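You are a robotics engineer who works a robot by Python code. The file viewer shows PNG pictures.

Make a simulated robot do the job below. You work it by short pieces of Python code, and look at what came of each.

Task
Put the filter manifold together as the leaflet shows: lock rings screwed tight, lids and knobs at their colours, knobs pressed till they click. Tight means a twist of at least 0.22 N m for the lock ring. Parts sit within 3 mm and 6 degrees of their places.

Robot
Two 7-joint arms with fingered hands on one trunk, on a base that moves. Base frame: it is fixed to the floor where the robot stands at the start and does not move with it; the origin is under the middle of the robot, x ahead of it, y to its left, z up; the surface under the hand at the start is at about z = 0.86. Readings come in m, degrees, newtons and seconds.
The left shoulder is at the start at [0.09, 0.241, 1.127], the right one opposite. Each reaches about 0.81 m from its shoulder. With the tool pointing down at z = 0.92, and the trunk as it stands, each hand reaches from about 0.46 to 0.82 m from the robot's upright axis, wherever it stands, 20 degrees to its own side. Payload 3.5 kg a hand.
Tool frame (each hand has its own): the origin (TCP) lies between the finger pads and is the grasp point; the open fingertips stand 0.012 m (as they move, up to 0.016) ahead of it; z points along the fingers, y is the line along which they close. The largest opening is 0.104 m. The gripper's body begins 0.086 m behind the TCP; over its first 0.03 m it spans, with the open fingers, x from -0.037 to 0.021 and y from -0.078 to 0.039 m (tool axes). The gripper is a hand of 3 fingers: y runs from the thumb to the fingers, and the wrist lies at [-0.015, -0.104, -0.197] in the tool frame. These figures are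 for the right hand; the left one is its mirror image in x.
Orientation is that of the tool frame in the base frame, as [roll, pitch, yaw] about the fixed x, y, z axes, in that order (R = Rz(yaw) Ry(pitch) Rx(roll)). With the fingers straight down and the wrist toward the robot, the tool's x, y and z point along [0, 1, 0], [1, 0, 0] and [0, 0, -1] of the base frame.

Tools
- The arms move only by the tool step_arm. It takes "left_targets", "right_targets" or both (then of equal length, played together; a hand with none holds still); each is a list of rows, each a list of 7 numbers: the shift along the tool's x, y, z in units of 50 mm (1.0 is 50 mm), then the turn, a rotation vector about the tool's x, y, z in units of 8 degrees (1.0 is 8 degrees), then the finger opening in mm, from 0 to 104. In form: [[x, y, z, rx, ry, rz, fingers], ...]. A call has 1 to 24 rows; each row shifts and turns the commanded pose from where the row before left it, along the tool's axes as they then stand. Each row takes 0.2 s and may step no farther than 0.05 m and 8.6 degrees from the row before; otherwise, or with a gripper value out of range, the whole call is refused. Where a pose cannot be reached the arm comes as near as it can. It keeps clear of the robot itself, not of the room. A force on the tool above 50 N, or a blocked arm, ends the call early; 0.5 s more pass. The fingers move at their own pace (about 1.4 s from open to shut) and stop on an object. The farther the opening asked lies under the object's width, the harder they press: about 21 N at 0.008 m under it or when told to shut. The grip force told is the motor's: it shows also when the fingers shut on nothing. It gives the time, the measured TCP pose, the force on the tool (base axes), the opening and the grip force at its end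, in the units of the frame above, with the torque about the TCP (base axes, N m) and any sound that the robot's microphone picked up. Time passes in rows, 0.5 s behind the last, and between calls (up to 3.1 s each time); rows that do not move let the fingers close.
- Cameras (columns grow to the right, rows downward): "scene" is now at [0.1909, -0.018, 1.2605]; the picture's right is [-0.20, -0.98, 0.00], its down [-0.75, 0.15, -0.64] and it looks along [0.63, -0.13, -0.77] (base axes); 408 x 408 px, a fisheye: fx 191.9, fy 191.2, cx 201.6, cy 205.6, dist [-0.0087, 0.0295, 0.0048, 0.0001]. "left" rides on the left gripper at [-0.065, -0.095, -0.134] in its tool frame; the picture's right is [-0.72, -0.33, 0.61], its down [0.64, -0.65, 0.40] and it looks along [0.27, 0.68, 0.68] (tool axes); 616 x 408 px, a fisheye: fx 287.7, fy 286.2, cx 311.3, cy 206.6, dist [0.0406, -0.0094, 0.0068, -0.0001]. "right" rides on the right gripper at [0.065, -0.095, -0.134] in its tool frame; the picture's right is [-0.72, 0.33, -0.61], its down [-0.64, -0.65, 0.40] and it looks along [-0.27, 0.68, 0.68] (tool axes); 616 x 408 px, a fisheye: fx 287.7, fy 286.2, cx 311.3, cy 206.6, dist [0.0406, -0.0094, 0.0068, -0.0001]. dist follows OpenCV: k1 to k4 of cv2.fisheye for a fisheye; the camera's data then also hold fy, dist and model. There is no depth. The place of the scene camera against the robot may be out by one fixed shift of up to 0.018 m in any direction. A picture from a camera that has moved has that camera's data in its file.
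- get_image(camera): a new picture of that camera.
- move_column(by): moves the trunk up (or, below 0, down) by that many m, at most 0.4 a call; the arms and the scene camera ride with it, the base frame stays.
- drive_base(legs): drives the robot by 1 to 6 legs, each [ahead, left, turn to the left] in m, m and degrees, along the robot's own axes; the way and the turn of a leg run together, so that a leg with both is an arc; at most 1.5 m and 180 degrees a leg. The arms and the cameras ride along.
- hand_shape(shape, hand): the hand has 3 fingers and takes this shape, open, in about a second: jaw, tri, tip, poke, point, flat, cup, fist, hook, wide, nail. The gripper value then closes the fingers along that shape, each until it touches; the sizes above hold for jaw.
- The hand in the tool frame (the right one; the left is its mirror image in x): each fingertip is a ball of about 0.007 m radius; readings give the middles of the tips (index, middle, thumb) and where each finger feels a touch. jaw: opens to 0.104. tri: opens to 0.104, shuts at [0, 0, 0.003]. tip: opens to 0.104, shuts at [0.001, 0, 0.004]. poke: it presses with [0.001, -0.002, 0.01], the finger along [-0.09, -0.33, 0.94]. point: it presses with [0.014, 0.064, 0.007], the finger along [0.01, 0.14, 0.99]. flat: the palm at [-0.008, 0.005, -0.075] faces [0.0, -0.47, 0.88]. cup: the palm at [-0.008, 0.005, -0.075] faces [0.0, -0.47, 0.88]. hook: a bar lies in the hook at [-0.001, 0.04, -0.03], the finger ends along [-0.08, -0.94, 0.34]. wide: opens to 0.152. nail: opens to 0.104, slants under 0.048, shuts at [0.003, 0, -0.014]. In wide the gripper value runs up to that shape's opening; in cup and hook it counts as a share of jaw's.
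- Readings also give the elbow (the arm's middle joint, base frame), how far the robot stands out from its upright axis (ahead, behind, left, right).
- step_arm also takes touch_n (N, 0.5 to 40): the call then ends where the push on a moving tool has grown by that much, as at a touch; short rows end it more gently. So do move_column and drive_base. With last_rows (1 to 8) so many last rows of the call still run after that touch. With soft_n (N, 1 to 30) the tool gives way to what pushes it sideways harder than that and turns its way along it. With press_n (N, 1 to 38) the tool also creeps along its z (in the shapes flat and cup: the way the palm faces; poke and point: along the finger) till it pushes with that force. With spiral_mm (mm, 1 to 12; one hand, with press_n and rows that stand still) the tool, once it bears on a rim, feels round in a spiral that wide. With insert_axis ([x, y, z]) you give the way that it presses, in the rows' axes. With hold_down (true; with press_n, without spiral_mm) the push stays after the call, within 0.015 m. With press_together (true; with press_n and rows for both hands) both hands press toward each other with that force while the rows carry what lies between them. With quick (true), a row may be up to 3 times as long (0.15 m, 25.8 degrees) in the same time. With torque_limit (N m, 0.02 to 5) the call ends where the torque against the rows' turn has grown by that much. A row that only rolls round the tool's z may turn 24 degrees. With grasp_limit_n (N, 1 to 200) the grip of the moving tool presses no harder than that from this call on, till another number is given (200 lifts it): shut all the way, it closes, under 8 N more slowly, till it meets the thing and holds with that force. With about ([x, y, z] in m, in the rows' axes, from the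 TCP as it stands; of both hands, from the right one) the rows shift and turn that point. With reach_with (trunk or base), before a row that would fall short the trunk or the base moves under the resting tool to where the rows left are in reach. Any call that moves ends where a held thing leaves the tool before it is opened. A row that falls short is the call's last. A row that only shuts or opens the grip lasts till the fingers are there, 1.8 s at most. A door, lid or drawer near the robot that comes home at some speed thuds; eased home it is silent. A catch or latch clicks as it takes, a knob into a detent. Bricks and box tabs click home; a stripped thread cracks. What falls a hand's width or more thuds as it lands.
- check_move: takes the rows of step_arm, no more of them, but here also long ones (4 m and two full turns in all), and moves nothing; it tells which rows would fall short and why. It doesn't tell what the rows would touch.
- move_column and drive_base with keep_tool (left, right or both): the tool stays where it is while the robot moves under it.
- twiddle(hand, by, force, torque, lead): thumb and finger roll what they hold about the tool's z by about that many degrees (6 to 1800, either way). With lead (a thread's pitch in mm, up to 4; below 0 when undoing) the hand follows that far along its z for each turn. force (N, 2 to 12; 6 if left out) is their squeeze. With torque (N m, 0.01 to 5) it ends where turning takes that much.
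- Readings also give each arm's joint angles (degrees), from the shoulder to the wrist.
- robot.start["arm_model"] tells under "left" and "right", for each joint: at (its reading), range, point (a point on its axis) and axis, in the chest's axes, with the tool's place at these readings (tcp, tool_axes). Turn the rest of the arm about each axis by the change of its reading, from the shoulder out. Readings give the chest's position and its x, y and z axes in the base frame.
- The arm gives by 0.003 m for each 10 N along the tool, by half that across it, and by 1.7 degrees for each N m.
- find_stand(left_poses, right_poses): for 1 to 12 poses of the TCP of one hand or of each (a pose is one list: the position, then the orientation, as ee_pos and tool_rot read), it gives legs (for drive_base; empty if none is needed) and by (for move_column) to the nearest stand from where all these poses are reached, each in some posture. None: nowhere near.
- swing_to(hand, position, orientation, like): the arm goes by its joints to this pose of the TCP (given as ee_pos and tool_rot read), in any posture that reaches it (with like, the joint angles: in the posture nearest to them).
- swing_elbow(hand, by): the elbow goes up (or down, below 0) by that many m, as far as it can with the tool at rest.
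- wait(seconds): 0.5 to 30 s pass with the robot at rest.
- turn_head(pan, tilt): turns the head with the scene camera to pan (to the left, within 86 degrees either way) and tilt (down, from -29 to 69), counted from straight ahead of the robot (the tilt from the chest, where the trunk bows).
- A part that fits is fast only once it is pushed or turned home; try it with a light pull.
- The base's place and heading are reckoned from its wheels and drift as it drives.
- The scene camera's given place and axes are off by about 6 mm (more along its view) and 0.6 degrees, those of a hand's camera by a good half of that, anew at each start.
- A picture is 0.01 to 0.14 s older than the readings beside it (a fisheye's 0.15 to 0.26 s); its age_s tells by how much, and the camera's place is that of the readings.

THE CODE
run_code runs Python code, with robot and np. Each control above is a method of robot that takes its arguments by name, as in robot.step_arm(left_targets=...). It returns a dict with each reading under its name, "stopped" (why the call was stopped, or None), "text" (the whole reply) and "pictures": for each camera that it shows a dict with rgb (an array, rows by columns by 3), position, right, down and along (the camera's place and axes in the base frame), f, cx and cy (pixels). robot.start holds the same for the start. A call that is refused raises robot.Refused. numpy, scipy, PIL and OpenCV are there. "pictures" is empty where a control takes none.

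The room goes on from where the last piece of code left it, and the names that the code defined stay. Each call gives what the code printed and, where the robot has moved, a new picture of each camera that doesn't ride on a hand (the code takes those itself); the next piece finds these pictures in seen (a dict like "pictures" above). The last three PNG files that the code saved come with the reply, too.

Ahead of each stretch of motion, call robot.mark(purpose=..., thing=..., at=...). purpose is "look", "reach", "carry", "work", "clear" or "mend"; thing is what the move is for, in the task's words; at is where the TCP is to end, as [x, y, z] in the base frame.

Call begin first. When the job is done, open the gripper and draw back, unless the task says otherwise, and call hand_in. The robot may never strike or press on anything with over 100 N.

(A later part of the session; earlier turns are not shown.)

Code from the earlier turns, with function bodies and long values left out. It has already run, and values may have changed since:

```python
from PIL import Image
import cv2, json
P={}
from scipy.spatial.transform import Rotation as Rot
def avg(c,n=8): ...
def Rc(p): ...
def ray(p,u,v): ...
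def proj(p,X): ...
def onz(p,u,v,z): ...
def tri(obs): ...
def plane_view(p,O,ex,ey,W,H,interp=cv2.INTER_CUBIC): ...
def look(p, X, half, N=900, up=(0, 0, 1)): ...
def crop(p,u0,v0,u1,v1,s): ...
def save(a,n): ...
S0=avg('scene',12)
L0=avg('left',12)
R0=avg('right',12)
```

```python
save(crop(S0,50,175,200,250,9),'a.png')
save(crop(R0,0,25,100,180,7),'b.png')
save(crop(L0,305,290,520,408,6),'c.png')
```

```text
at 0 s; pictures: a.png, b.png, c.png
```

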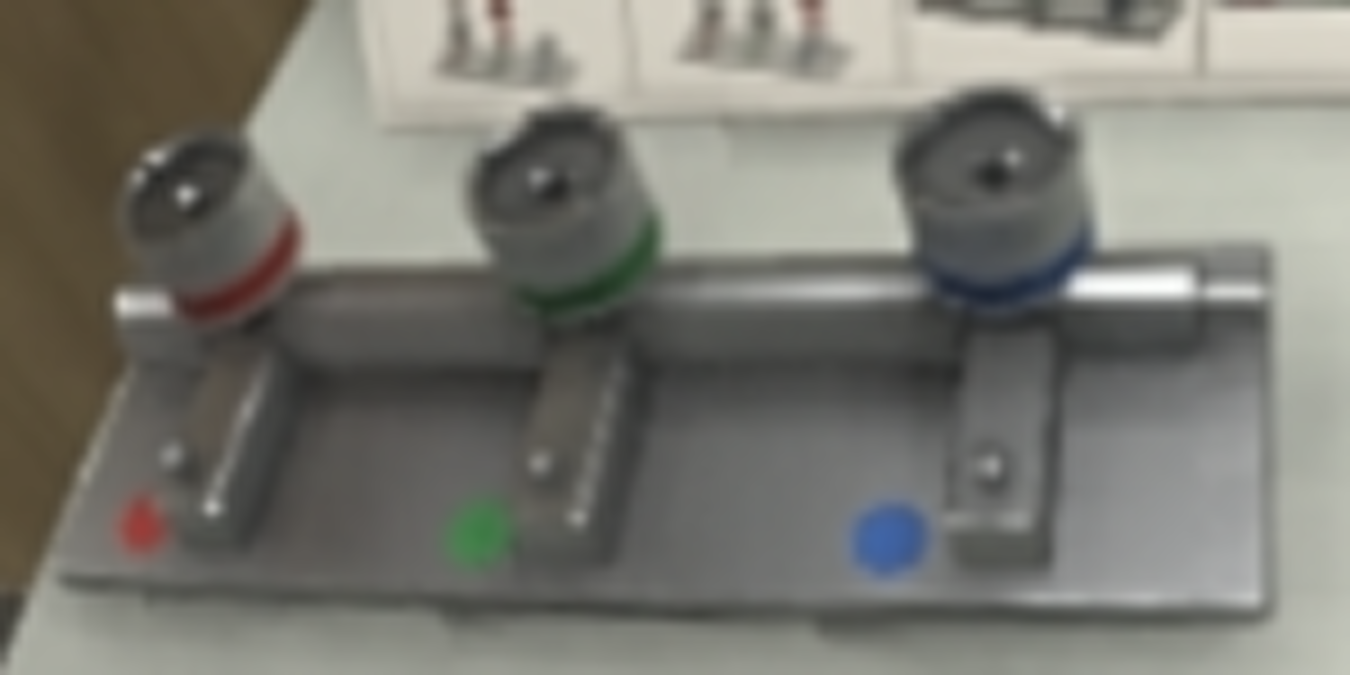

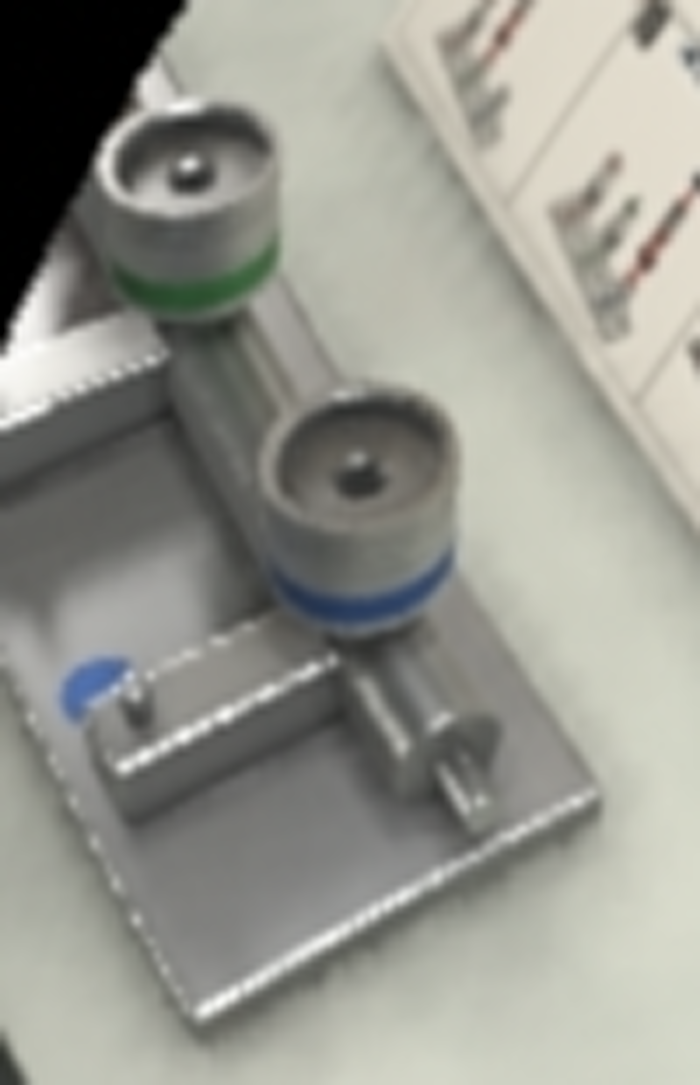

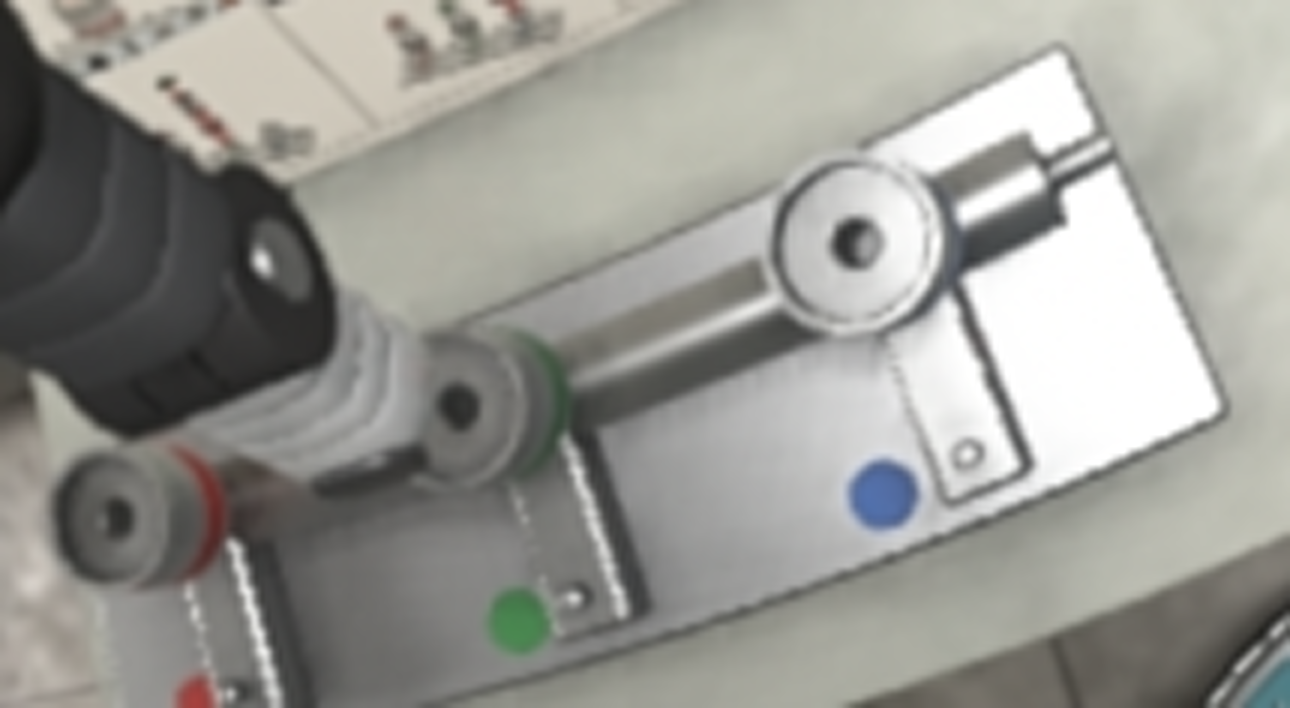

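```python
def c2(u0,v0,s): return lambda x,y:(u0+(x+0.5)/s-0.5,v0+(y+0.5)/s-0.5)
sA=c2(215,140,8); rB=c2(50,125,4); lC=c2(470,70,5); sM=c2(50,175,9); rM=c2(0,25,7); lM=c2(305,290,6)
F={
 'or1':dict(S=sA(301,678),R=rB(178,409),L=lC(541,1119)),
 'or2':dict(S=sA(521,672),R=rB(292,556),L=lC(718,1005)),
 'or3':dict(S=sA(721,659),R=rB(427,702)),
 'wh1':dict(S=sA(267,424),R=rB(354,275),L=lC(419,883)),
 'wh2':dict(S=sA(470,426),R=rB(466,410),L=lC(586,768)),
 'wh3':dict(S=sA(654,428),R=rB(585,546)),
 'br1':dict(S=sA(142,249),R=rB(516,139),L=lC(192,674)),
 'br2':dict(S=sA(558,201),R=rB(825,392),L=lC(503,347)),
 'br3':dict(S=sA(839,417),R=rB(789,698)),
 'lidG':dict(S=sA(141,158),R=rB(606,96),L=lC(128,556)),
 'lidR':dict(S=sA(387,152),R=rB(757,251),L=lC(330,396)),
 'lidB':dict(S=sA(577,277),R=rB(741,436),L=lC(574,455)),
 'lidGt':dict(S=sA(144,125),R=rB(615,82),L=lC(124,534)),
 'lidRt':dict(S=sA(395,122),R=rB(766,242),L=lC(329,377)),
 'lidBt':dict(S=sA(590,245),R=rB(754,424),L=lC(577,433)),
 'ring1':dict(S=sA(348,292),R=rB(548,281),L=lC(412,649)),
 'ring2':dict(S=sA(736,194),R=rB(938,513),L=lC(656,235)),
 'ring3':dict(S=sA(1075,537)),
 'knR':dict(S=sA(810,312),R=rB(871,626)),
 'knB':dict(S=sA(764,435),R=rB(694,645)),
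 'knG':dict(S=sA(1144,498),R=rB(953,981)),
 'tube3':dict(S=sA(936,453),R=rB(682,763)),
 'g1':dict(S=sA(899,655),R=rB(573,850)),
 'g2':dict(S=sA(1042,646),R=rB(705,967)),
 'g3':dict(S=sA(1169,638),R=rB(830,1066)),
 'matNL':dict(S=sA(160,832),R=rB(33,393),L=lC(473,1304)),
 'matFL':dict(R=rB(642,22),L=lC(4,497)),
 'cupB':dict(S=sM(990,152),R=rM(360,461),L=lM(852,245)),
 'holeB':dict(S=sM(995,172),R=rM(360,478),L=lM(857,243)),
 'holeG':dict(S=sM(551,186),R=rM(189,176),L=lM(459,405)),
 'holeR':dict(S=sM(193,200),L=lM(114,517)),
 'dotB':dict(S=sM(889,540),L=lM(884,494)),
 'dotG':dict(S=sM(479,535),L=lM(520,621)),
 'pinB':dict(S=sM(990,462),R=rM(131,685),L=lM(967,454)),
 'pinG':dict(S=sM(540,460),L=lM(570,598)),
 'plNR':dict(S=sM(1268,603),R=rM(198,1018),L=lM(1224,408)),
 'plFR':dict(S=sM(1268,243),R=rM(598,793),L=lM(1060,44)),
}
cams=dict(S=S0,L=L0,R=R0)
for n,o in F.items():
    if 'L' in o and 'R' in o:
        X,e=tri([(cams[k],*o[k]) for k in 'LR']); print(n,X.round(4),e, np.round(proj(S0,X)-o['S'],1) if 'S' in o else '')
from scipy.optimize import least_squares
def adj(p,d):
    q=dict(p); Rm=Rot.from_rotvec(d[3:]).as_matrix()
    q['position']=p['position']+d[:3]
    for k in ['right','down','along']: q[k]=Rm@p[k]
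    return q
names=[n for n in F if len(F[n])>=2]
X0=np.array([tri([(cams[k],*F[n][k]) for k in F[n]])[0] for n in names])
def res(x):
    cs={k:adj(cams[k],x[6*i:6*i+6]) for i,k in enumerate('SLR')}
    r=[x[0:3]/0.012,x[3:6]/np.radians(0.5),x[6:9]/0.0025,x[9:12]/np.radians(0.3),x[12:15]/0.0025,x[15:18]/np.radians(0.3)]
    for j,n in enumerate(names):
        for k in F[n]: r.append((proj(cs[k],x[18+3*j:21+3*j])-F[n][k])/0.4)
    return np.concatenate(r)
so=least_squares(res,np.r_[np.zeros(18),X0.ravel()],loss='soft_l1')
print(so.x[:18].reshape(3,6).round(4), np.sqrt(np.mean(so.fun**2)))
M0={n:so.x[18+3*j:21+3*j] for j,n in enumerate(names)}
for n in M0: print(n,M0[n].round(4))
Sa,La,Ra=[adj(cams[k],so.x[6*i:6*i+6]) for i,k in enumerate('SLR')]
```

```text
or1 [ 0.4037 -0.1862  0.8875] [array([0.1, 0.3]), array([ 0.3, -0.1])] [1.4 3.5]
or2 [ 0.3889 -0.2585  0.8901] [array([0.1, 0.2]), array([ 0.2, -0.1])] [2.5 3. ]
wh1 [ 0.4918 -0.2029  0.9028] [array([0.1, 0.4]), array([ 0.4, -0.2])] [0.8 3.1]
wh2 [ 0.4785 -0.2757  0.9044] [array([0.2, 0.6]), array([ 0.5, -0.2])] [1.8 2.4]
br1 [ 0.6165 -0.2023  0.8763] [array([0.2, 0.7]), array([ 0.7, -0.3])] [0.6 2. ]
br2 [ 0.6207 -0.4027  0.8788] [array([0.2, 1. ]), array([ 0.9, -0.4])] [1.9 1.3]
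lidG [ 0.671  -0.2181  0.8814] [array([0.2, 0.8]), array([ 0.8, -0.3])] [0.3 1.3]
lidR [ 0.6595 -0.3312  0.882 ] [array([0.3, 1.1]), array([ 1. , -0.4])] [1.2 1.3]
lidB [ 0.566  -0.3792  0.8839] [array([0.2, 0.9]), array([ 0.9, -0.4])] [2.  1.7]
lidGt [ 0.6717 -0.2189  0.8953] [array([0.3, 1.4]), array([ 1.4, -0.5])] [0.5 1.9]
lidRt [ 0.6601 -0.3318  0.8929] [array([0.4, 1.6]), array([ 1.5, -0.6])] [0.9 2.4]
lidBt [ 0.5667 -0.3789  0.8989] [array([0.3, 1. ]), array([ 1. , -0.4])] [1.6 2.1]
ring1 [ 0.5563 -0.2647  0.8959] [array([0.2, 0.9]), array([ 0.8, -0.4])] [1.7 2.5]
ring2 [ 0.5955 -0.4813  0.8973] [array([0.4, 1.7]), array([ 1.6, -0.7])] [2.1 1.3]
matNL [ 0.3704 -0.1332  0.8713] [array([0.1, 0. ]), array([-0. , -0.1])] [1.1 4.1]
matFL [ 0.7308 -0.2002  0.8794] [array([0.4, 1.5]), array([ 1.4, -0.5])] 
cupB [0.4865 0.0237 0.9559] [array([ 0. , -0.4]), array([-0.3,  0. ])] [-2.8  4.4]
holeB [0.4866 0.0234 0.9505] [array([ 0.1, -0.1]), array([-0.1, -0. ])] [-2.8  3.7]
holeG [0.5073 0.1454 0.9519] [array([0.1, 0.1]), array([ 0.1, -0.1])] [-3.4  3.4]
pinB [0.4226 0.0331 0.9178] [array([0.1, 0.1]), array([ 0.1, -0.1])] [-2.4  4. ]
plNR [ 0.3923 -0.03    0.88  ] [array([ 0.1, -0. ]), array([-0. , -0.1])] [-1.3  4.2]
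plFR [ 0.5101 -0.0494  0.8793] [array([0.1, 0.6]), array([ 0.5, -0.2])] [-1.1  3.5]
[[-0.012   0.0067  0.0074  0.0008  0.0058 -0.0017]
 [ 0.002  -0.0006 -0.0026  0.0041  0.0003  0.0012]
 [-0.0013  0.0004  0.0019 -0.0024 -0.0057  0.0011]] 0.4501961811598375
or1 [ 0.4062 -0.1849  0.8827]
or2 [ 0.3916 -0.258   0.8834]
or3 [ 0.3797 -0.3342  0.882 ]
wh1 [ 0.4946 -0.2017  0.9005]
wh2 [ 0.4818 -0.2752  0.8998]
wh3 [ 0.4684 -0.3486  0.8993]
br1 [ 0.6198 -0.2009  0.8742]
br2 [ 0.6259 -0.4036  0.8733]
br3 [ 0.4786 -0.4664  0.8736]
lidG [ 0.6743 -0.2169  0.8793]
lidR [ 0.664  -0.3309  0.8783]
lidB [ 0.5707 -0.3799  0.8783]
lidGt [ 0.6748 -0.2176  0.8943]
lidRt [ 0.6634 -0.331   0.8918]
lidBt [ 0.5707 -0.3792  0.895 ]
ring1 [ 0.5598 -0.2637  0.893 ]
ring2 [ 0.601  -0.4838  0.8908]
knR [ 0.5298 -0.4822  0.8829]
knB [ 0.4697 -0.4139  0.8813]
knG [ 0.4003 -0.5976  0.8832]
tube3 [ 0.4039 -0.4192  0.9423]
g1 [ 0.3654 -0.4157  0.8765]
g2 [ 0.3523 -0.489   0.8757]
g3 [ 0.3393 -0.5609  0.8764]
matNL [ 0.3726 -0.1313  0.866 ]
matFL [ 0.7338 -0.1988  0.8787]
cupB [0.4878 0.024  0.9576]
holeB [0.4879 0.0241 0.9513]
holeG [0.5083 0.1461 0.9528]
holeR [0.5298 0.2691 0.9537]
dotB [0.428  0.0682 0.8805]
dotG [0.4484 0.1904 0.8807]
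pinB [0.4242 0.0348 0.9162]
pinG [0.4456 0.1571 0.9153]
plNR [ 0.3941 -0.0282  0.877 ]
plFR [ 0.5122 -0.048   0.8786]
at 0 s; pictures: none, as the robot has not moved
```

```python
AM=robot.start['arm_model']
def fk(side,q,chest):
    m=AM[side]; dq=np.radians(np.asarray(q)-m['at']); Rm=np.eye(3); t=np.zeros(3); pts=[]; axs=[]
    for i in range(7):
        a=np.array(m['axis'][i]); a=a/np.linalg.norm(a); p=np.array(m['point'][i])
        pts.append(Rm@p+t); axs.append(Rm@a)
        Ri=Rot.from_rotvec(a*dq[i]).as_matrix()
        t=Rm@(p-Ri@p)+t; Rm=Rm@Ri
    cp,cR=chest
    return cp+cR@(Rm@np.array(m['tcp'])+t), cR@Rm@np.array(m['tool_axes']).T, np.array(pts)@cR.T+cp, np.array(axs)@cR.T
def chest_of(r): return np.array(r['chest position']), np.array(r['chest axes']).T
st=robot.start; CH=chest_of(st)
for s in ['left','right']:
    p,Rm,pts,axs=fk(s,st[s+'_joint angles'],CH); print(p.round(4),Rot.from_matrix(Rm).as_euler('xyz',degrees=True).round(1)); print(pts.round(3))
def Rdown(psi): return Rot.from_euler('xyz',[180,0,90+psi],degrees=True).as_matrix()
def ik(side,pos,Rt,chest,q0,it=60):
    rg=np.array(AM[side]['range']); q=np.array(q0,float); mid=rg.mean(1); span=(rg[:,1]-rg[:,0])
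    for k in range(it):
        p,Rm,pts,axs=fk(side,q,chest)
        e=np.r_[pos-p,0.2*Rot.from_matrix(Rt@Rm.T).as_rotvec()]
        J=np.vstack([np.cross(axs,p-pts).T,0.2*axs.T])
        Jp=J.T@np.linalg.inv(J@J.T+1e-4*np.eye(6))
        u=(q-mid)/(span/2); g=-0.15*u**5
        dq=Jp@e+(np.eye(7)-Jp@J)@g*(k<it-10)
        q=np.clip(q+np.degrees(dq)*min(1,0.4/max(1e-9,np.abs(dq).max())),rg[:,0],rg[:,1])
    return q,np.linalg.norm(e),np.min(np.minimum(q-rg[:,0],rg[:,1]-q))
for uv in [(152,752),(300,775),(460,783),(700,783),(1000,750),(1165,722),(1000,445),(700,428)]:
    print(uv,onz(Sa,uv[0]/3-.33,uv[1]/3-.33,0.863).round(3))
print('tube1',onz(Sa,*sA(862,205),0.87).round(3),'top',onz(Sa,*sA(912,95),0.943).round(3))
print('tube2',onz(Sa,*sA(938,370),0.87).round(3),'top',onz(Sa,*sA(1008,252),0.943).round(3))
print('ring3',onz(Sa,*sA(1075,537),0.892).round(3))
def pose(x,y,z,psi): return [x,y,z,180,0,90+psi]
ps=[pose(0.53,0.269,0.96,40),pose(0.53,0.269,1.12,40),pose(0.467,0.28,0.92,40),pose(0.424,0.035,0.92,30),pose(0.406,-0.185,0.88,10),pose(0.38,-0.334,0.88,0),
    pose(0.674,-0.217,0.88,0),pose(0.59,-0.57,0.92,-20),pose(0.40,-0.6,0.88,-20)]
r=robot.find_stand(right_poses=ps); print(r['text'] if r else r)
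```

```text
[0.5063 0.01   1.2984] [-1.799e+02 -1.000e-01  9.000e+01]
[[0.09  0.173 1.127]
 [0.09  0.24  1.127]
 [0.165 0.241 1.177]
 [0.333 0.219 1.306]
 [0.372 0.165 1.372]
 [0.402 0.025 1.496]
 [0.435 0.025 1.452]]
[ 0.3784 -0.3751  1.2166] [1.80e+02 1.00e-01 9.01e+01]
[[ 0.09  -0.174  1.127]
 [ 0.09  -0.241  1.127]
 [ 0.072 -0.319  1.168]
 [ 0.051 -0.498  1.283]
 [ 0.124 -0.478  1.338]
 [ 0.274 -0.39   1.414]
 [ 0.307 -0.39   1.37 ]]
(152, 752) [0.429 0.374 0.863]
(300, 775) [0.39  0.203 0.863]
(460, 783) [0.366 0.065 0.863]
(700, 783) [ 0.331 -0.115  0.863]
(1000, 750) [ 0.284 -0.394  0.863]
(1165, 722) [ 0.239 -0.649  0.863]
(1000, 445) [ 0.735 -0.773  0.863]
(700, 428) [ 0.804 -0.266  0.863]
tube1 [ 0.609 -0.586  0.87 ] top [ 0.603 -0.576  0.943]
tube2 [ 0.498 -0.548  0.87 ] top [ 0.496 -0.543  0.943]
ring3 [ 0.386 -0.526  0.892]
legs: [[0.075, 0.0, 0.0], [0.0, 0.0, 30.0]]
by: 0.2
at 0 s; pictures: scene
```

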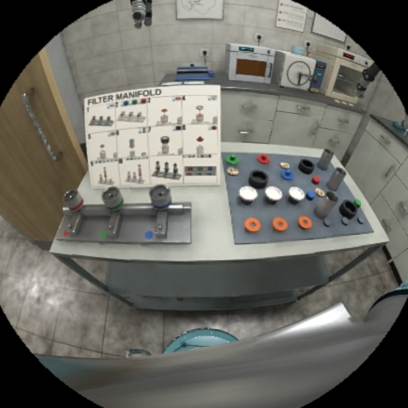

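```python
import time
def chest_for(bx,by,hd,dz,bow=11.3,cx=0.07):
    Rz=Rot.from_euler('z',hd,degrees=True).as_matrix()
    return (np.array([bx,by,0])+Rz@np.array([cx,0,1.131+dz]), Rz@Rot.from_euler('y',bow,degrees=True).as_matrix())
T={'redLo':(0.53,0.269,0.965),'redHi':(0.53,0.269,1.09),'pinR':(0.467,0.28,0.92),'blueLo':(0.488,0.024,0.965),'blueHi':(0.488,0.024,1.09),'pinB':(0.424,0.035,0.92),'or1':(0.406,-0.185,0.88),'or3':(0.38,-0.334,0.88),
   'lidG':(0.674,-0.217,0.885),'br2':(0.626,-0.404,0.87),'tube1':(0.605,-0.58,0.92),'knG':(0.40,-0.6,0.875)}
q00=np.array([40,40,0,80,60,-60,0.])
def yawrange(pos,chest):
    sh=chest[0]+chest[1]@np.array([0.02,-0.2405,0]); b=np.degrees(np.arctan2(pos[1]-sh[1],pos[0]-sh[0]))
    b=round(b/10)*10
    q,e,m=ik('right',np.array(pos),Rdown(b),chest,q00,50)
    if e>1e-3: return None
    out=[]
    for sg in (-1,1):
        qq=q; last=b
        for k in range(1,13):
            qq,e,m2=ik('right',np.array(pos),Rdown(b+sg*10*k),chest,qq,18)
            if e>1.5e-3 or qq[3]<15: break
            last=b+sg*10*k
        out.append(last)
    return b,out,q.round(0).tolist()
t=time.time()
for stand in [(0,0,0,0),(0.05,0.08,0,0.08,9,0.06),(0.06,0.03,10,0.1,9,0.06)]:
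    print(stand); ch=chest_for(*stand)
    for n,p in T.items(): print('  ',n,yawrange(p,ch))
print(time.time()-t)
```

```text
(0, 0, 0, 0)
   redLo None
   redHi None
   pinR None
   blueLo (30, [-90, 150], [92.0, 19.0, -74.0, 111.0, 55.0, -86.0, 58.0])
   blueHi (30, [-80, 150], [115.0, 18.0, -75.0, 103.0, 77.0, -85.0, 56.0])
   pinB (40, [-80, 160], [83.0, 19.0, -75.0, 123.0, 49.0, -86.0, 56.0])
   or1 None
   or3 None
   lidG (0, [-80, 70], [69.0, 27.0, -42.0, 80.0, 33.0, -80.0, 31.0])
   br2 (-20, [-120, 60], [55.0, 45.0, -28.0, 87.0, 33.0, -81.0, 36.0])
   tube1 (-30, [-100, 20], [62.0, 55.0, -20.0, 68.0, 41.0, -77.0, 21.0])
   knG (-50, [-170, 70], [-17.0, 62.0, 39.0, 111.0, 41.0, -82.0, 50.0])
(0.05, 0.08, 0, 0.08, 9, 0.06)
   redLo (50, [0, 110], [79.0, -9.0, -75.0, 78.0, 47.0, -71.0, 33.0])
   redHi (50, [0, 110], [100.0, -9.0, -75.0, 77.0, 66.0, -74.0, 36.0])
   pinR (50, [10, 130], [68.0, -9.0, -78.0, 88.0, 35.0, -75.0, 40.0])
   blueLo (30, [-80, 150], [65.0, 33.0, -64.0, 129.0, 41.0, -89.0, 51.0])
   blueHi (30, [-90, 150], [100.0, 35.0, -74.0, 127.0, 68.0, -85.0, 61.0])
   pinB (30, [10, 150], [48.0, 29.0, -64.0, 138.0, 25.0, -96.0, 50.0])
   or1 None
   or3 (-30, [-60, 90], [-27.0, 40.0, 25.0, 143.0, 22.0, -82.0, 47.0])
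   lidG (-10, [-110, 80], [48.0, 32.0, -30.0, 87.0, 24.0, -77.0, 34.0])
   br2 (-30, [-120, 50], [35.0, 45.0, -14.0, 84.0, 26.0, -72.0, 36.0])
   tube1 (-40, [-100, 0], [48.0, 54.0, -9.0, 57.0, 35.0, -65.0, 20.0])
   knG (-60, [-140, 40], [-15.0, 51.0, 38.0, 95.0, 31.0, -73.0, 43.0])
(0.06, 0.03, 10, 0.1, 9, 0.06)
   redLo (50, [-10, 120], [74.0, -5.0, -72.0, 81.0, 39.0, -74.0, 39.0])
   redHi (50, [-10, 120], [96.0, -4.0, -75.0, 81.0, 59.0, -78.0, 44.0])
   pinR (60, [0, 140], [64.0, -6.0, -74.0, 86.0, 33.0, -73.0, 33.0])
   blueLo (40, [-60, 160], [56.0, 37.0, -60.0, 134.0, 37.0, -89.0, 47.0])
   blueHi (40, [-80, 160], [95.0, 41.0, -72.0, 134.0, 66.0, -86.0, 61.0])
   pinB (40, [20, 160], [37.0, 29.0, -58.0, 140.0, 18.0, -95.0, 43.0])
   or1 None
   or3 None
   lidG (0, [-80, 110], [33.0, 43.0, -22.0, 100.0, 28.0, -74.0, 34.0])
   br2 (-30, [-100, 90], [11.0, 53.0, 1.0, 99.0, 26.0, -73.0, 49.0])
   tube1 (-40, [-130, 30], [3.0, 65.0, 18.0, 79.0, 42.0, -64.0, 36.0])
   knG (-60, [-180, 60], [-23.0, 31.0, 57.0, 107.0, 24.0, -77.0, 35.0])
13.773091316223145
at 0 s; pictures: none, as the robot has not moved
```

```python
def to_stand(ps,bx,by,hd):
    Rz=Rot.from_euler('z',-hd,degrees=True).as_matrix(); o=[]
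    for p in ps:
        x=Rz@(np.array(p[:3])-[bx,by,0]); o.append([*map(float,x),180,0,p[5]-hd])
    return o
ps=[pose(0.53,0.269,0.96,20),pose(0.53,0.269,0.96,90),pose(0.53,0.269,1.09,50),pose(0.467,0.28,0.92,50),pose(0.424,0.035,0.92,40),pose(0.406,-0.185,0.88,30),pose(0.38,-0.334,0.88,10),
    pose(0.674,-0.217,0.88,10),pose(0.605,-0.58,0.92,-25),pose(0.40,-0.6,0.875,-10),pose(0.626,-0.404,0.87,0),pose(0.488,0.024,0.96,0)]
for stand in [(0,0,0),(0.05,0.08,0),(0.05,0.12,0),(0.05,0.05,10),(0.06,0.0,15),(0.06,0.0,20),(0.06,0.03,20),(0.08,0.1,0),(0.08,0.06,10)]:
    r=robot.find_stand(right_poses=to_stand(ps,*stand)); print(stand,r['text'].replace('\n','; ') if r else r)
for stand in [(0.05,0.08,0,0.17,7,0.05),(0.06,0.03,15,0.17,7,0.05),(0.06,0.05,10,0.2,7,0.05)]:
    print(stand); ch=chest_for(*stand)
    for n,p in T.items(): print('  ',n,yawrange(p,ch))
```

```text
(0, 0, 0) legs: [[0.075, 0.0, 0.0], [0.0, 0.0, 30.0]]; by: 0.2
(0.05, 0.08, 0) legs: [[0.075, -0.075, 0.0], [0.0, 0.0, 30.0]]; by: 0.2
(0.05, 0.12, 0) legs: [[0.075, -0.075, 0.0], [0.0, 0.0, 15.0]]; by: 0.2
(0.05, 0.05, 10) legs: [[0.075, -0.075, 0.0], [0.0, 0.0, 15.0]]; by: 0.2
(0.06, 0.0, 15) legs: [[0.075, 0.0, 0.0], [0.0, 0.0, 15.0]]; by: 0.2
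(0.06, 0.0, 20) legs: [[0.075, 0.0, 0.0]]; by: 0.2
(0.06, 0.03, 20) legs: [[0.075, 0.0, 0.0]]; by: 0.2
(0.08, 0.1, 0) legs: [[0.0, -0.075, 0.0], [0.0, 0.0, 30.0]]; by: 0.2
(0.08, 0.06, 10) legs: [[0.075, 0.0, 0.0]]; by: 0.2
(0.05, 0.08, 0, 0.17, 7, 0.05)
   redLo (50, [0, 100], [64.0, -10.0, -73.0, 69.0, 36.0, -63.0, 25.0])
   redHi (50, [0, 110], [83.0, -9.0, -75.0, 77.0, 53.0, -71.0, 32.0])
   pinR (50, [10, 110], [52.0, -11.0, -75.0, 77.0, 24.0, -65.0, 30.0])
   blueLo (30, [-20, 150], [38.0, 26.0, -52.0, 121.0, 23.0, -83.0, 32.0])
   blueHi (30, [-90, 150], [74.0, 34.0, -67.0, 127.0, 49.0, -87.0, 54.0])
   pinB (30, [-60, 150], [19.0, 22.0, -49.0, 126.0, 8.0, -83.0, 27.0])
   or1 (0, [-120, 120], [-14.0, 36.0, -11.0, 132.0, 8.0, -68.0, 34.0])
   or3 (-30, [-150, 90], [-26.0, 30.0, 15.0, 128.0, 10.0, -68.0, 41.0])
   lidG (-10, [-80, 60], [40.0, 24.0, -26.0, 73.0, 16.0, -63.0, 28.0])
   br2 (-30, [-100, 30], [32.0, 35.0, -11.0, 69.0, 18.0, -59.0, 31.0])
   tube1 (-40, [-80, -20], [49.0, 45.0, -9.0, 38.0, 31.0, -50.0, 14.0])
   knG (-60, [-150, 20], [-8.0, 44.0, 28.0, 83.0, 23.0, -60.0, 42.0])
(0.06, 0.03, 15, 0.17, 7, 0.05)
   redLo (50, [-20, 120], [59.0, -1.0, -66.0, 80.0, 27.0, -71.0, 34.0])
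   redHi (50, [-20, 130], [79.0, 2.0, -71.0, 87.0, 45.0, -79.0, 43.0])
   pinR (60, [-10, 140], [50.0, -2.0, -68.0, 83.0, 23.0, -67.0, 27.0])
   blueLo (30, [-10, 150], [28.0, 32.0, -45.0, 131.0, 15.0, -90.0, 42.0])
   blueHi (30, [-70, 150], [76.0, 44.0, -71.0, 139.0, 47.0, -93.0, 71.0])
   pinB (40, [-60, 160], [10.0, 27.0, -43.0, 134.0, 6.0, -83.0, 28.0])
   or1 (0, [-110, 120], [-35.0, 26.0, -0.0, 141.0, -4.0, -65.0, 40.0])
   or3 (-40, [-160, 80], [-40.0, 7.0, 26.0, 138.0, -3.0, -69.0, 47.0])
   lidG (0, [-120, 100], [19.0, 39.0, -13.0, 93.0, 23.0, -64.0, 31.0])
   br2 (-30, [-140, 70], [1.0, 45.0, 9.0, 91.0, 19.0, -63.0, 46.0])
   tube1 (-40, [-120, 20], [-3.0, 54.0, 26.0, 71.0, 35.0, -57.0, 30.0])
   knG (-60, [-180, 50], [-22.0, 23.0, 59.0, 97.0, 19.0, -65.0, 29.0])
(0.06, 0.05, 10, 0.2, 7, 0.05)
   redLo (50, [-10, 120], [56.0, -4.0, -68.0, 75.0, 26.0, -66.0, 30.0])
   redHi (50, [-20, 130], [75.0, -1.0, -71.0, 84.0, 42.0, -76.0, 38.0])
   pinR (60, [0, 130], [47.0, -5.0, -69.0, 78.0, 23.0, -62.0, 22.0])
   blueLo (30, [-60, 150], [23.0, 28.0, -44.0, 126.0, 13.0, -84.0, 34.0])
   blueHi (30, [-70, 150], [64.0, 40.0, -65.0, 136.0, 40.0, -93.0, 61.0])
   pinB (40, [-70, 160], [8.0, 25.0, -42.0, 127.0, 7.0, -75.0, 21.0])
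   or1 (0, [-120, 120], [-30.0, 27.0, -3.0, 133.0, -1.0, -60.0, 36.0])
   or3 (-40, [-160, 80], [-35.0, 13.0, 21.0, 130.0, -4.0, -66.0, 48.0])
   lidG (0, [-100, 80], [25.0, 33.0, -16.0, 83.0, 22.0, -58.0, 23.0])
   br2 (-30, [-120, 50], [11.0, 40.0, 2.0, 80.0, 17.0, -57.0, 39.0])
   tube1 (-40, [-100, 0], [15.0, 54.0, 8.0, 58.0, 36.0, -50.0, 26.0])
   knG (-60, [-170, 30], [-19.0, 29.0, 48.0, 88.0, 19.0, -58.0, 33.0])
at 0 s; pictures: scene
```

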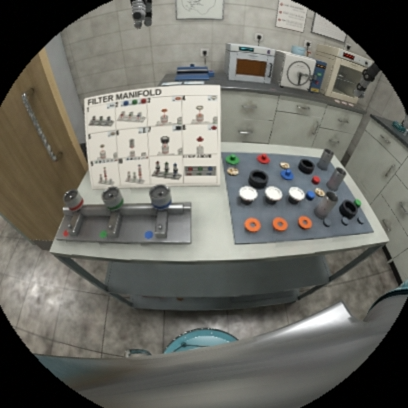

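```python
ps=[pose(0.53,0.269,0.96,20),pose(0.53,0.269,0.96,90),pose(0.53,0.269,1.09,50),pose(0.467,0.28,0.92,50),pose(0.424,0.035,0.92,40),pose(0.406,-0.185,0.88,30),pose(0.38,-0.334,0.88,10),
    pose(0.674,-0.217,0.88,10),pose(0.605,-0.58,0.92,-25),pose(0.40,-0.6,0.875,-10),pose(0.626,-0.404,0.87,0),pose(0.488,0.024,0.96,0)]
for stand in [(0.075,0.0,30),(0.075,0.03,25),(0.075,0.0,25),(0.08,0.04,20),(0.06,0.0,30),(0.06,0.03,30)]:
    r=robot.find_stand(right_poses=to_stand(ps,*stand)); print(stand,r['text'].replace('\n','; ') if r else r)
stand=(0.075,0.02,22)
for p in ps:
    r=robot.find_stand(right_poses=to_stand([p],*stand)); print(p,r['text'].replace('\n','; ') if r else r)
```

```text
(0.075, 0.0, 30) legs: [[0.0, -0.075, 0.0], [0.0, 0.0, 15.0]]; by: 0.2
(0.075, 0.03, 25) legs: [[0.0, -0.075, 0.0], [0.0, 0.0, 15.0]]; by: 0.2
(0.075, 0.0, 25) legs: [[0.075, 0.0, 0.0]]; by: 0.2
(0.08, 0.04, 20) legs: [[0.0, -0.075, 0.0], [0.0, 0.0, 15.0]]; by: 0.2
(0.06, 0.0, 30) legs: [[0.0, -0.075, 0.0], [0.0, 0.0, 15.0]]; by: 0.2
(0.06, 0.03, 30) legs: [[0.0, -0.075, 0.0], [0.0, 0.0, 15.0]]; by: 0.2
[0.53, 0.269, 0.96, 180, 0, 110] legs: []; by: 0.0
[0.53, 0.269, 0.96, 180, 0, 180] legs: []; by: 0.0
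[0.53, 0.269, 1.09, 180, 0, 140] legs: []; by: 0.1
[0.467, 0.28, 0.92, 180, 0, 140] legs: []; by: 0.0
[0.424, 0.035, 0.92, 180, 0, 130] legs: []; by: 0.2
[0.406, -0.185, 0.88, 180, 0, 120] legs: []; by: 0.2
[0.38, -0.334, 0.88, 180, 0, 100] legs: []; by: 0.1
[0.674, -0.217, 0.88, 180, 0, 100] legs: []; by: 0.0
[0.605, -0.58, 0.92, 180, 0, 65] legs: []; by: 0.0
[0.4, -0.6, 0.875, 180, 0, 80] legs: []; by: 0.0
[0.626, -0.404, 0.87, 180, 0, 90] legs: []; by: 0.0
[0.488, 0.024, 0.96, 180, 0, 90] legs: []; by: 0.1
at 0 s; pictures: scene
```

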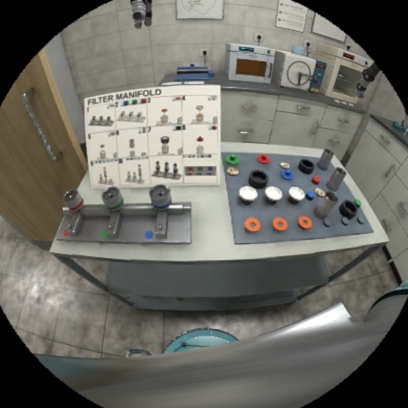

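```python
robot.mark(purpose='reach',thing='knobs',at=[0.379,-0.375,1.216])
r=robot.move_column(by=0.17,keep_tool='both'); print(r['text']); last=r
```

```text
clock: 3.0
left_ee_pos: [0.5072, 0.0112, 1.2971]
left_tool_rot: [179.9, 0.0, 90.0]
left_wrist_force: [0.4, -0.2, -0.1]
left_moment: [-0.01, 0.02, -0.01]
left_grip_width: 0.1034
left_gripper_force: 0.2
left_shape: jaw
left_fingertips: [[-0.0062, 0.0577, 0.0032], [0.011, 0.059, 0.0041], [0.0002, -0.0594, 0.002]]
left_joint angles: [106.4, 10.4, -67.9, 86.3, 64.1, -104.3, 67.9]
left_elbow: [0.3378, 0.2676, 1.3727]
right_ee_pos: [0.3794, -0.3748, 1.2159]
right_tool_rot: [179.9, 0.0, 90.1]
right_wrist_force: [0.0, 0.1, 0.4]
right_moment: [0.0, 0.01, 0.0]
right_grip_width: 0.1037
right_gripper_force: 0.0
right_shape: jaw
right_fingertips: [[0.0058, 0.0589, 0.003], [-0.0111, 0.0593, 0.0037], [-0.0008, -0.0584, 0.0018]]
right_joint angles: [29.6, 105.3, -7.8, 129.9, 89.6, -65.6, 40.4]
right_elbow: [0.0349, -0.533, 1.3771]
trunk travel left (down, up): [-0.395, 0.359]
robot x, y, heading: [-0.0004, -0.0007, 0.3]
stands out: [0.583, 0.24, 0.337, 0.606]
chest position: [0.0242, 0.0001, 1.2996]
chest axes: [[0.9978, 0.0, -0.0657], [0.0, 1.0, 0.0], [0.0657, 0.0, 0.9978]]
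head pan, tilt: [-11.3, 50.2]
at 3 s; pictures: scene
```

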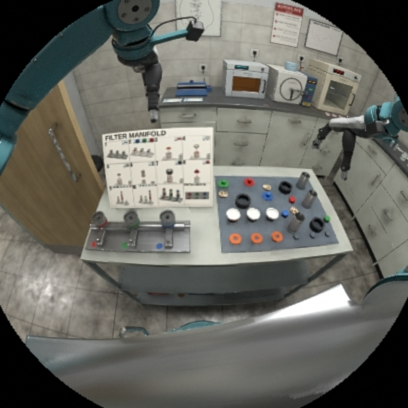

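```python
def cur(r,side='right'):
    return np.array(r[side+'_ee_pos'],float),Rot.from_euler('xyz',r[side+'_tool_rot'],degrees=True).as_matrix()
def row(p0,R0_,p1,R1,g):
    return [*map(float,R0_.T@(np.asarray(p1)-p0)/0.05),*map(float,np.degrees(Rot.from_matrix(R0_.T@R1).as_rotvec())/8),float(g)]
def chk(poses,side='right',r0=None):
    p,Rm=cur(r0 or last,side); rows=[]
    for q in poses:
        R1=Rdown(q[5]-90) if len(q)==6 else q[3]
        rows.append(row(p,Rm,q[:3],R1,60)); p,Rm=np.array(q[:3]),R1
    return robot.check_move(**{side+'_targets':rows})
S1=avg('scene',6)
for stand in [(0.075,0.0,25),(0.08,0.04,15)]:
    print(stand)
    for p in ps:
        q=to_stand([p],*stand)[0]
        r=chk([[0.45,-0.25,1.1,180,0,q[5]],[q[0],q[1],1.1,180,0,q[5]],q]); print('  ',p,r['text'].replace('\n','; ')[:400])
```

```text
(0.075, 0.0, 25)
   [0.53, 0.269, 0.96, 180, 0, 110] right hand would fall short: row 2, 3 (row 2: the arm would meet the other arm; short by 0.07 m and 0.0 degrees; another posture of the arm reaches the last pose; with reach_with the robot looks for a place from which the rows are in reach); right fingertips at the last pose, as now bent (base frame): [[0.583, 0.052, 0.957], [0.583, 0.035, 0.956], [0.466, 0.057, 0.959]]
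   [0.53, 0.269, 0.96, 180, 0, 180] every row is in reach; right fingertips at the last pose, as now bent (base frame): [[0.544, 0.107, 0.957], [0.56, 0.1, 0.956], [0.5, -0.002, 0.959]]
   [0.53, 0.269, 1.09, 180, 0, 140] right hand would fall short: row 2, 3 (row 2: the arm would meet the other arm; short by 0.033 m and 0.0 degrees; the last pose is in reach with the trunk moved by 0.05 m; with reach_with the robot looks for a place from which the rows are in reach); right fingertips at the last pose, as now bent (base frame): [[0.575, 0.082, 1.087], [0.583, 0.067, 1.086], [0.472, 0.027, 1.089]]
   [0.467, 0.28, 0.92, 180, 0, 140] every row is in reach; right fingertips at the last pose, as now bent (base frame): [[0.523, 0.118, 0.917], [0.531, 0.103, 0.916], [0.419, 0.063, 0.919]]
   [0.424, 0.035, 0.92, 180, 0, 130] right hand would fall short: row 2, 3 (row 2: joint 4 at its end (1 is at the shoulder); short by 0.063 m and 0.0 degrees; another posture of the arm reaches the last pose; with reach_with the robot looks for a place from which the rows are in reach); right fingertips at the last pose, as now bent (base frame): [[0.384, -0.095, 0.918], [0.39, -0.111, 0.917], [0.273, -0.131, 0.919]]
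   [0.406, -0.185, 0.88, 180, 0, 120] right hand would fall short: row 2, 3 (row 2: joint 4 at its end (1 is at the shoulder); short by 0.158 m and 0.0 degrees; another posture of the arm reaches the last pose; with reach_with the robot looks for a place from which the rows are in reach); right fingertips at the last pose, as now bent (base frame): [[0.278, -0.296, 0.878], [0.28, -0.313, 0.877], [0.162, -0.312, 0.879]]
   [0.38, -0.334, 0.88, 180, 0, 100] right hand would fall short: row 2, 3 (row 2: joint 4 at its end (1 is at the shoulder); short by 0.282 m and 0.0 degrees; another posture of the arm reaches the last pose; with reach_with the robot looks for a place from which the rows are in reach); right fingertips at the last pose, as now bent (base frame): [[0.191, -0.441, 0.878], [0.188, -0.457, 0.877], [0.077, -0.416, 0.879]]
   [0.674, -0.217, 0.88, 180, 0, 100] every row is in reach; right fingertips at the last pose, as now bent (base frame): [[0.507, -0.459, 0.878], [0.504, -0.476, 0.877], [0.393, -0.434, 0.879]]
   [0.605, -0.58, 0.92, 180, 0, 65] every row is in reach; right fingertips at the last pose, as now bent (base frame): [[0.275, -0.79, 0.918], [0.263, -0.802, 0.917], [0.196, -0.704, 0.919]]
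   [0.4, -0.6, 0.875, 180, 0, 80] right hand would fall short: row 2, 3 (row 2: joint 4 at its end (1 is at the shoulder); short by 0.471 m and 0.0 degrees; another posture of the arm reaches the last pose; with reach_with the robot looks for a place from which the rows are in reach); right fingertips at the last pose, as now bent (base frame): [[0.09, -0.709, 0.874], [0.081, -0.724, 0.873], [-0.009, -0.647, 0.875]]
   [0.626, -0.404, 0.87, 180, 0, 90] every row is in reach; right fingertips at the last pose, as now bent (base frame): [[0.382, -0.618, 0.868], [0.376, -0.634, 0.867], [0.274, -0.574, 0.869]]
   [0.488, 0.024, 0.96, 180, 0, 90] every row is in reach; right fingertips at the last pose, as now bent (base frame): [[0.438, -0.172, 0.958], [0.432, -0.188, 0.957], [0.33, -0.128, 0.959]]
(0.08, 0.04, 15)
   [0.53, 0.269, 0.96, 180, 0, 110] every row is in reach; right fingertips at the last pose, as now bent (base frame): [[0.55, 0.116, 0.957], [0.553, 0.099, 0.956], [0.434, 0.1, 0.959]]
   [0.53, 0.269, 0.96, 180, 0, 180] right hand would fall short: row 2, 3 (row 2: the arm would meet the other arm; short by 0.039 m and 0.0 degrees; another posture of the arm reaches the last pose; with reach_with the robot looks for a place from which the rows are in reach); right fingertips at the last pose, as now bent (base frame): [[0.502, 0.162, 0.957], [0.519, 0.159, 0.956], [0.478, 0.048, 0.959]]
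   [0.53, 0.269, 1.09, 180, 0, 140] right hand would fall short: row 2, 3 (row 2: the arm would meet the other arm; short by 0.067 m and 0.0 degrees; the last pose is in reach with the trunk moved by 0.05 m; with reach_with the robot looks for a place from which the rows are in reach); right fingertips at the last pose, as now bent (base frame): [[0.537, 0.143, 1.087], [0.548, 0.13, 1.086], [0.445, 0.071, 1.089]]
   [0.467, 0.28, 0.92, 180, 0, 140] every row is in reach; right fingertips at the last pose, as now bent (base frame): [[0.479, 0.17, 0.918], [0.49, 0.157, 0.916], [0.387, 0.098, 0.919]]
   [0.424, 0.035, 0.92, 180, 0, 130] right hand would fall short: row 2, 3 (row 2: joint 4 at its end (1 is at the shoulder); short by 0.05 m and 0.0 degrees; another posture of the arm reaches the last pose; with reach_with the robot looks for a place from which the rows are in reach); right fingertips at the last pose, as now bent (base frame): [[0.38, -0.064, 0.918], [0.388, -0.079, 0.917], [0.276, -0.119, 0.919]]
   [0.406, -0.185, 0.88, 180, 0, 120] right hand would fall short: row 2, 3 (row 2: joint 4 at its end (1 is at the shoulder); short by 0.11 m and 0.0 degrees; another posture of the arm reaches the last pose; with reach_with the robot looks for a place from which the rows are in reach); right fingertips at the last pose, as now bent (base frame): [[0.31, -0.281, 0.878], [0.315, -0.297, 0.877], [0.198, -0.317, 0.879]]
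   [0.38, -0.334, 0.88, 180, 0, 100] right hand would fall short: row 2, 3 (row 2: joint 4 at its end (1 is at the shoulder); short by 0.221 m and 0.0 degrees; another posture of the arm reaches the last pose; with reach_with the robot looks for a place from which the rows are in reach); right fingertips at the last pose, as now bent (base frame): [[0.25, -0.438, 0.878], [0.249, -0.455, 0.877], [0.133, -0.434, 0.879]]
   [0.674, -0.217, 0.88, 180, 0, 100] every row is in reach; right fingertips at the last pose, as now bent (base frame): [[0.564, -0.401, 0.878], [0.564, -0.418, 0.877], [0.447, -0.397, 0.879]]
   [0.605, -0.58, 0.92, 180, 0, 65] every row is in reach; right fingertips at the last pose, as now bent (base frame): [[0.393, -0.767, 0.918], [0.383, -0.781, 0.917], [0.3, -0.697, 0.919]]
   [0.4, -0.6, 0.875, 180, 0, 80] every row is in reach; right fingertips at the last pose, as now bent (base frame): [[0.197, -0.72, 0.873], [0.191, -0.736, 0.872], [0.088, -0.676, 0.875]]
   [0.626, -0.404, 0.87, 180, 0, 90] every row is in reach; right fingertips at the last pose, as now bent (base frame): [[0.468, -0.579, 0.868], [0.465, -0.596, 0.867], [0.354, -0.555, 0.869]]
   [0.488, 0.024, 0.96, 180, 0, 90] every row is in reach; right fingertips at the last pose, as now bent (base frame): [[0.446, -0.13, 0.958], [0.443, -0.147, 0.957], [0.332, -0.106, 0.959]]
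at 3 s; pictures: scene
```

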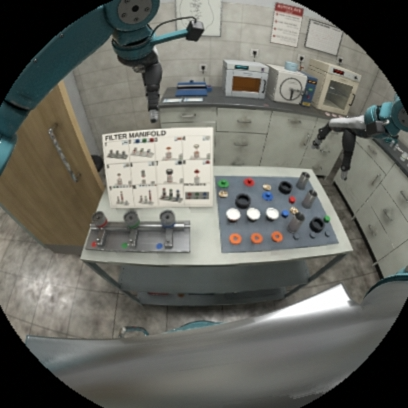

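```python
for stand in [(0.07,0.05,12),(0.06,0.07,10)]:
    print(stand)
    for p in ps+[pose(0.53,0.269,0.96,-5),pose(0.53,0.269,0.96,115),pose(0.508,0.146,0.96,-10),pose(0.508,0.146,0.96,110),pose(0.488,0.024,0.96,110),pose(0.488,0.024,1.07,40),pose(0.406,-0.185,0.96,30)]:
        q=to_stand([p],*stand)[0]
        r=chk([[0.45,-0.4,0.96,180,0,90],[0.5,-0.2,0.96,180,0,(q[5]+90)/2],q]); print('  ',p,r['text'].split('right fingertips')[0][:260])
for uv in [(130,750),(10,720),(215,610)]:
    print(uv,onz(Sa,uv[0]/3-.33,uv[1]/3-.33,0.0).round(3))
```

```text
(0.07, 0.05, 12)
   [0.53, 0.269, 0.96, 180, 0, 110] every row is in reach

   [0.53, 0.269, 0.96, 180, 0, 180] every row is in reach

   [0.53, 0.269, 1.09, 180, 0, 140] right hand would fall short: row 3 (row 3: the arm would meet the other arm; short by 0.066 m and 4.0 degrees; the last pose is in reach with the trunk moved by -0.05 m; with reach_with the robot looks for a place from which the rows are in reach)

   [0.467, 0.28, 0.92, 180, 0, 140] every row is in reach

   [0.424, 0.035, 0.92, 180, 0, 130] every row is in reach

   [0.406, -0.185, 0.88, 180, 0, 120] every row is in reach

   [0.38, -0.334, 0.88, 180, 0, 100] every row is in reach

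   [0.674, -0.217, 0.88, 180, 0, 100] every row is in reach

   [0.605, -0.58, 0.92, 180, 0, 65] every row is in reach

   [0.4, -0.6, 0.875, 180, 0, 80] every row is in reach

   [0.626, -0.404, 0.87, 180, 0, 90] every row is in reach

   [0.488, 0.024, 0.96, 180, 0, 90] every row is in reach

   [0.53, 0.269, 0.96, 180, 0, 85] every row is in reach

   [0.53, 0.269, 0.96, 180, 0, 205] every row is in reach

   [0.508, 0.146, 0.96, 180, 0, 80] every row is in reach

   [0.508, 0.146, 0.96, 180, 0, 200] every row is in reach

   [0.488, 0.024, 0.96, 180, 0, 200] every row is in reach

   [0.488, 0.024, 1.07, 180, 0, 130] every row is in reach

   [0.406, -0.185, 0.96, 180, 0, 120] right hand would fall short: row 3 (row 3: joint 4 at its end (1 is at the shoulder); short by 0.029 m and 1.0 degrees; the last pose is in reach with the trunk moved by 0.05 m; with reach_with the robot looks for a place from which the rows are in reach)

(0.06, 0.07, 10)
   [0.53, 0.269, 0.96, 180, 0, 110] every row is in reach

   [0.53, 0.269, 0.96, 180, 0, 180] every row is in reach

   [0.53, 0.269, 1.09, 180, 0, 140] right hand would fall short: row 3 (row 3: the arm would meet the other arm; short by 0.064 m and 4.0 degrees; the last pose is in reach with the trunk moved by 0.05 m; with reach_with the robot looks for a place from which the rows are in reach)

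   [0.467, 0.28, 0.92, 180, 0, 140] every row is in reach

   [0.424, 0.035, 0.92, 180, 0, 130] every row is in reach

   [0.406, -0.185, 0.88, 180, 0, 120] every row is in reach

   [0.38, -0.334, 0.88, 180, 0, 100] every row is in reach

   [0.674, -0.217, 0.88, 180, 0, 100] every row is in reach

   [0.605, -0.58, 0.92, 180, 0, 65] every row is in reach

   [0.4, -0.6, 0.875, 180, 0, 80] every row is in reach

   [0.626, -0.404, 0.87, 180, 0, 90] every row is in reach

   [0.488, 0.024, 0.96, 180, 0, 90] every row is in reach

   [0.53, 0.269, 0.96, 180, 0, 85] every row is in reach

   [0.53, 0.269, 0.96, 180, 0, 205] every row is in reach

   [0.508, 0.146, 0.96, 180, 0, 80] every row is in reach

   [0.508, 0.146, 0.96, 180, 0, 200] every row is in reach

   [0.488, 0.024, 0.96, 180, 0, 200] every row is in reach

   [0.488, 0.024, 1.07, 180, 0, 130] every row is in reach

   [0.406, -0.185, 0.96, 180, 0, 120] every row is in reach

(130, 750) [0.976 1.291 0.   ]
(10, 720) [1.155 1.984 0.   ]
(215, 610) [1.499 1.086 0.   ]
at 3 s; pictures: scene
```

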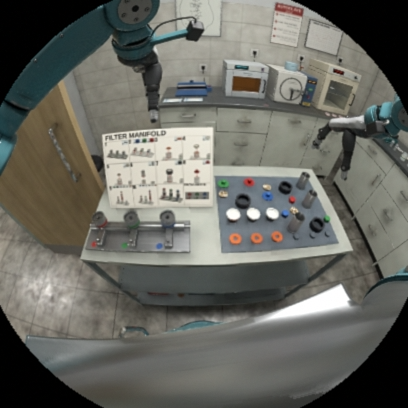

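```python
robot.mark(purpose='reach',thing='knobs',at=[0.50,-0.233,1.216])
r=robot.drive_base(legs=[[0.066,0.065,9.7]]); print(r['text']); last=r
S2=avg('scene',8); L2=avg('left',8); R2=avg('right',8)
save(crop(L2,0,0,616,408,2),'a.png'); save(crop(R2,0,0,616,408,2),'b.png')
```

```text
clock: 4.0
left_ee_pos: [0.5628, 0.1741, 1.2974]
left_tool_rot: [-179.8, 0.3, 99.8]
left_wrist_force: [0.4, 0.2, -1.0]
left_moment: [-0.08, 0.04, -0.01]
left_grip_width: 0.1034
left_gripper_force: 0.0
left_shape: jaw
left_fingertips: [[-0.0062, 0.0577, 0.0032], [0.011, 0.059, 0.0041], [0.0002, -0.0594, 0.002]]
left_joint angles: [106.4, 10.5, -67.8, 86.3, 64.2, -104.3, 67.8]
left_elbow: [0.3498, 0.3947, 1.3753]
right_ee_pos: [0.5026, -0.2283, 1.2168]
right_tool_rot: [-179.8, 0.3, 99.9]
right_wrist_force: [1.1, 0.4, 0.5]
right_moment: [-0.06, 0.02, -0.01]
right_grip_width: 0.1037
right_gripper_force: 0.1
right_shape: jaw
right_fingertips: [[0.0058, 0.0589, 0.003], [-0.0111, 0.0593, 0.0037], [-0.0008, -0.0584, 0.0018]]
right_joint angles: [29.2, 105.4, -7.4, 129.8, 89.7, -65.8, 40.3]
right_elbow: [0.1892, -0.4474, 1.3781]
trunk travel left (down, up): [-0.393, 0.361]
robot x, y, heading: [0.0627, 0.0722, 10.0]
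stands out: [0.586, 0.24, 0.342, 0.601]
chest position: [0.0879, 0.0801, 1.2995]
chest axes: [[0.983, 0.1706, -0.0678], [-0.1712, 0.9852, -0.0037], [0.0662, 0.0152, 0.9977]]
head pan, tilt: [-11.3, 50.2]
at 4 s; pictures: scene, a.png, b.png
```

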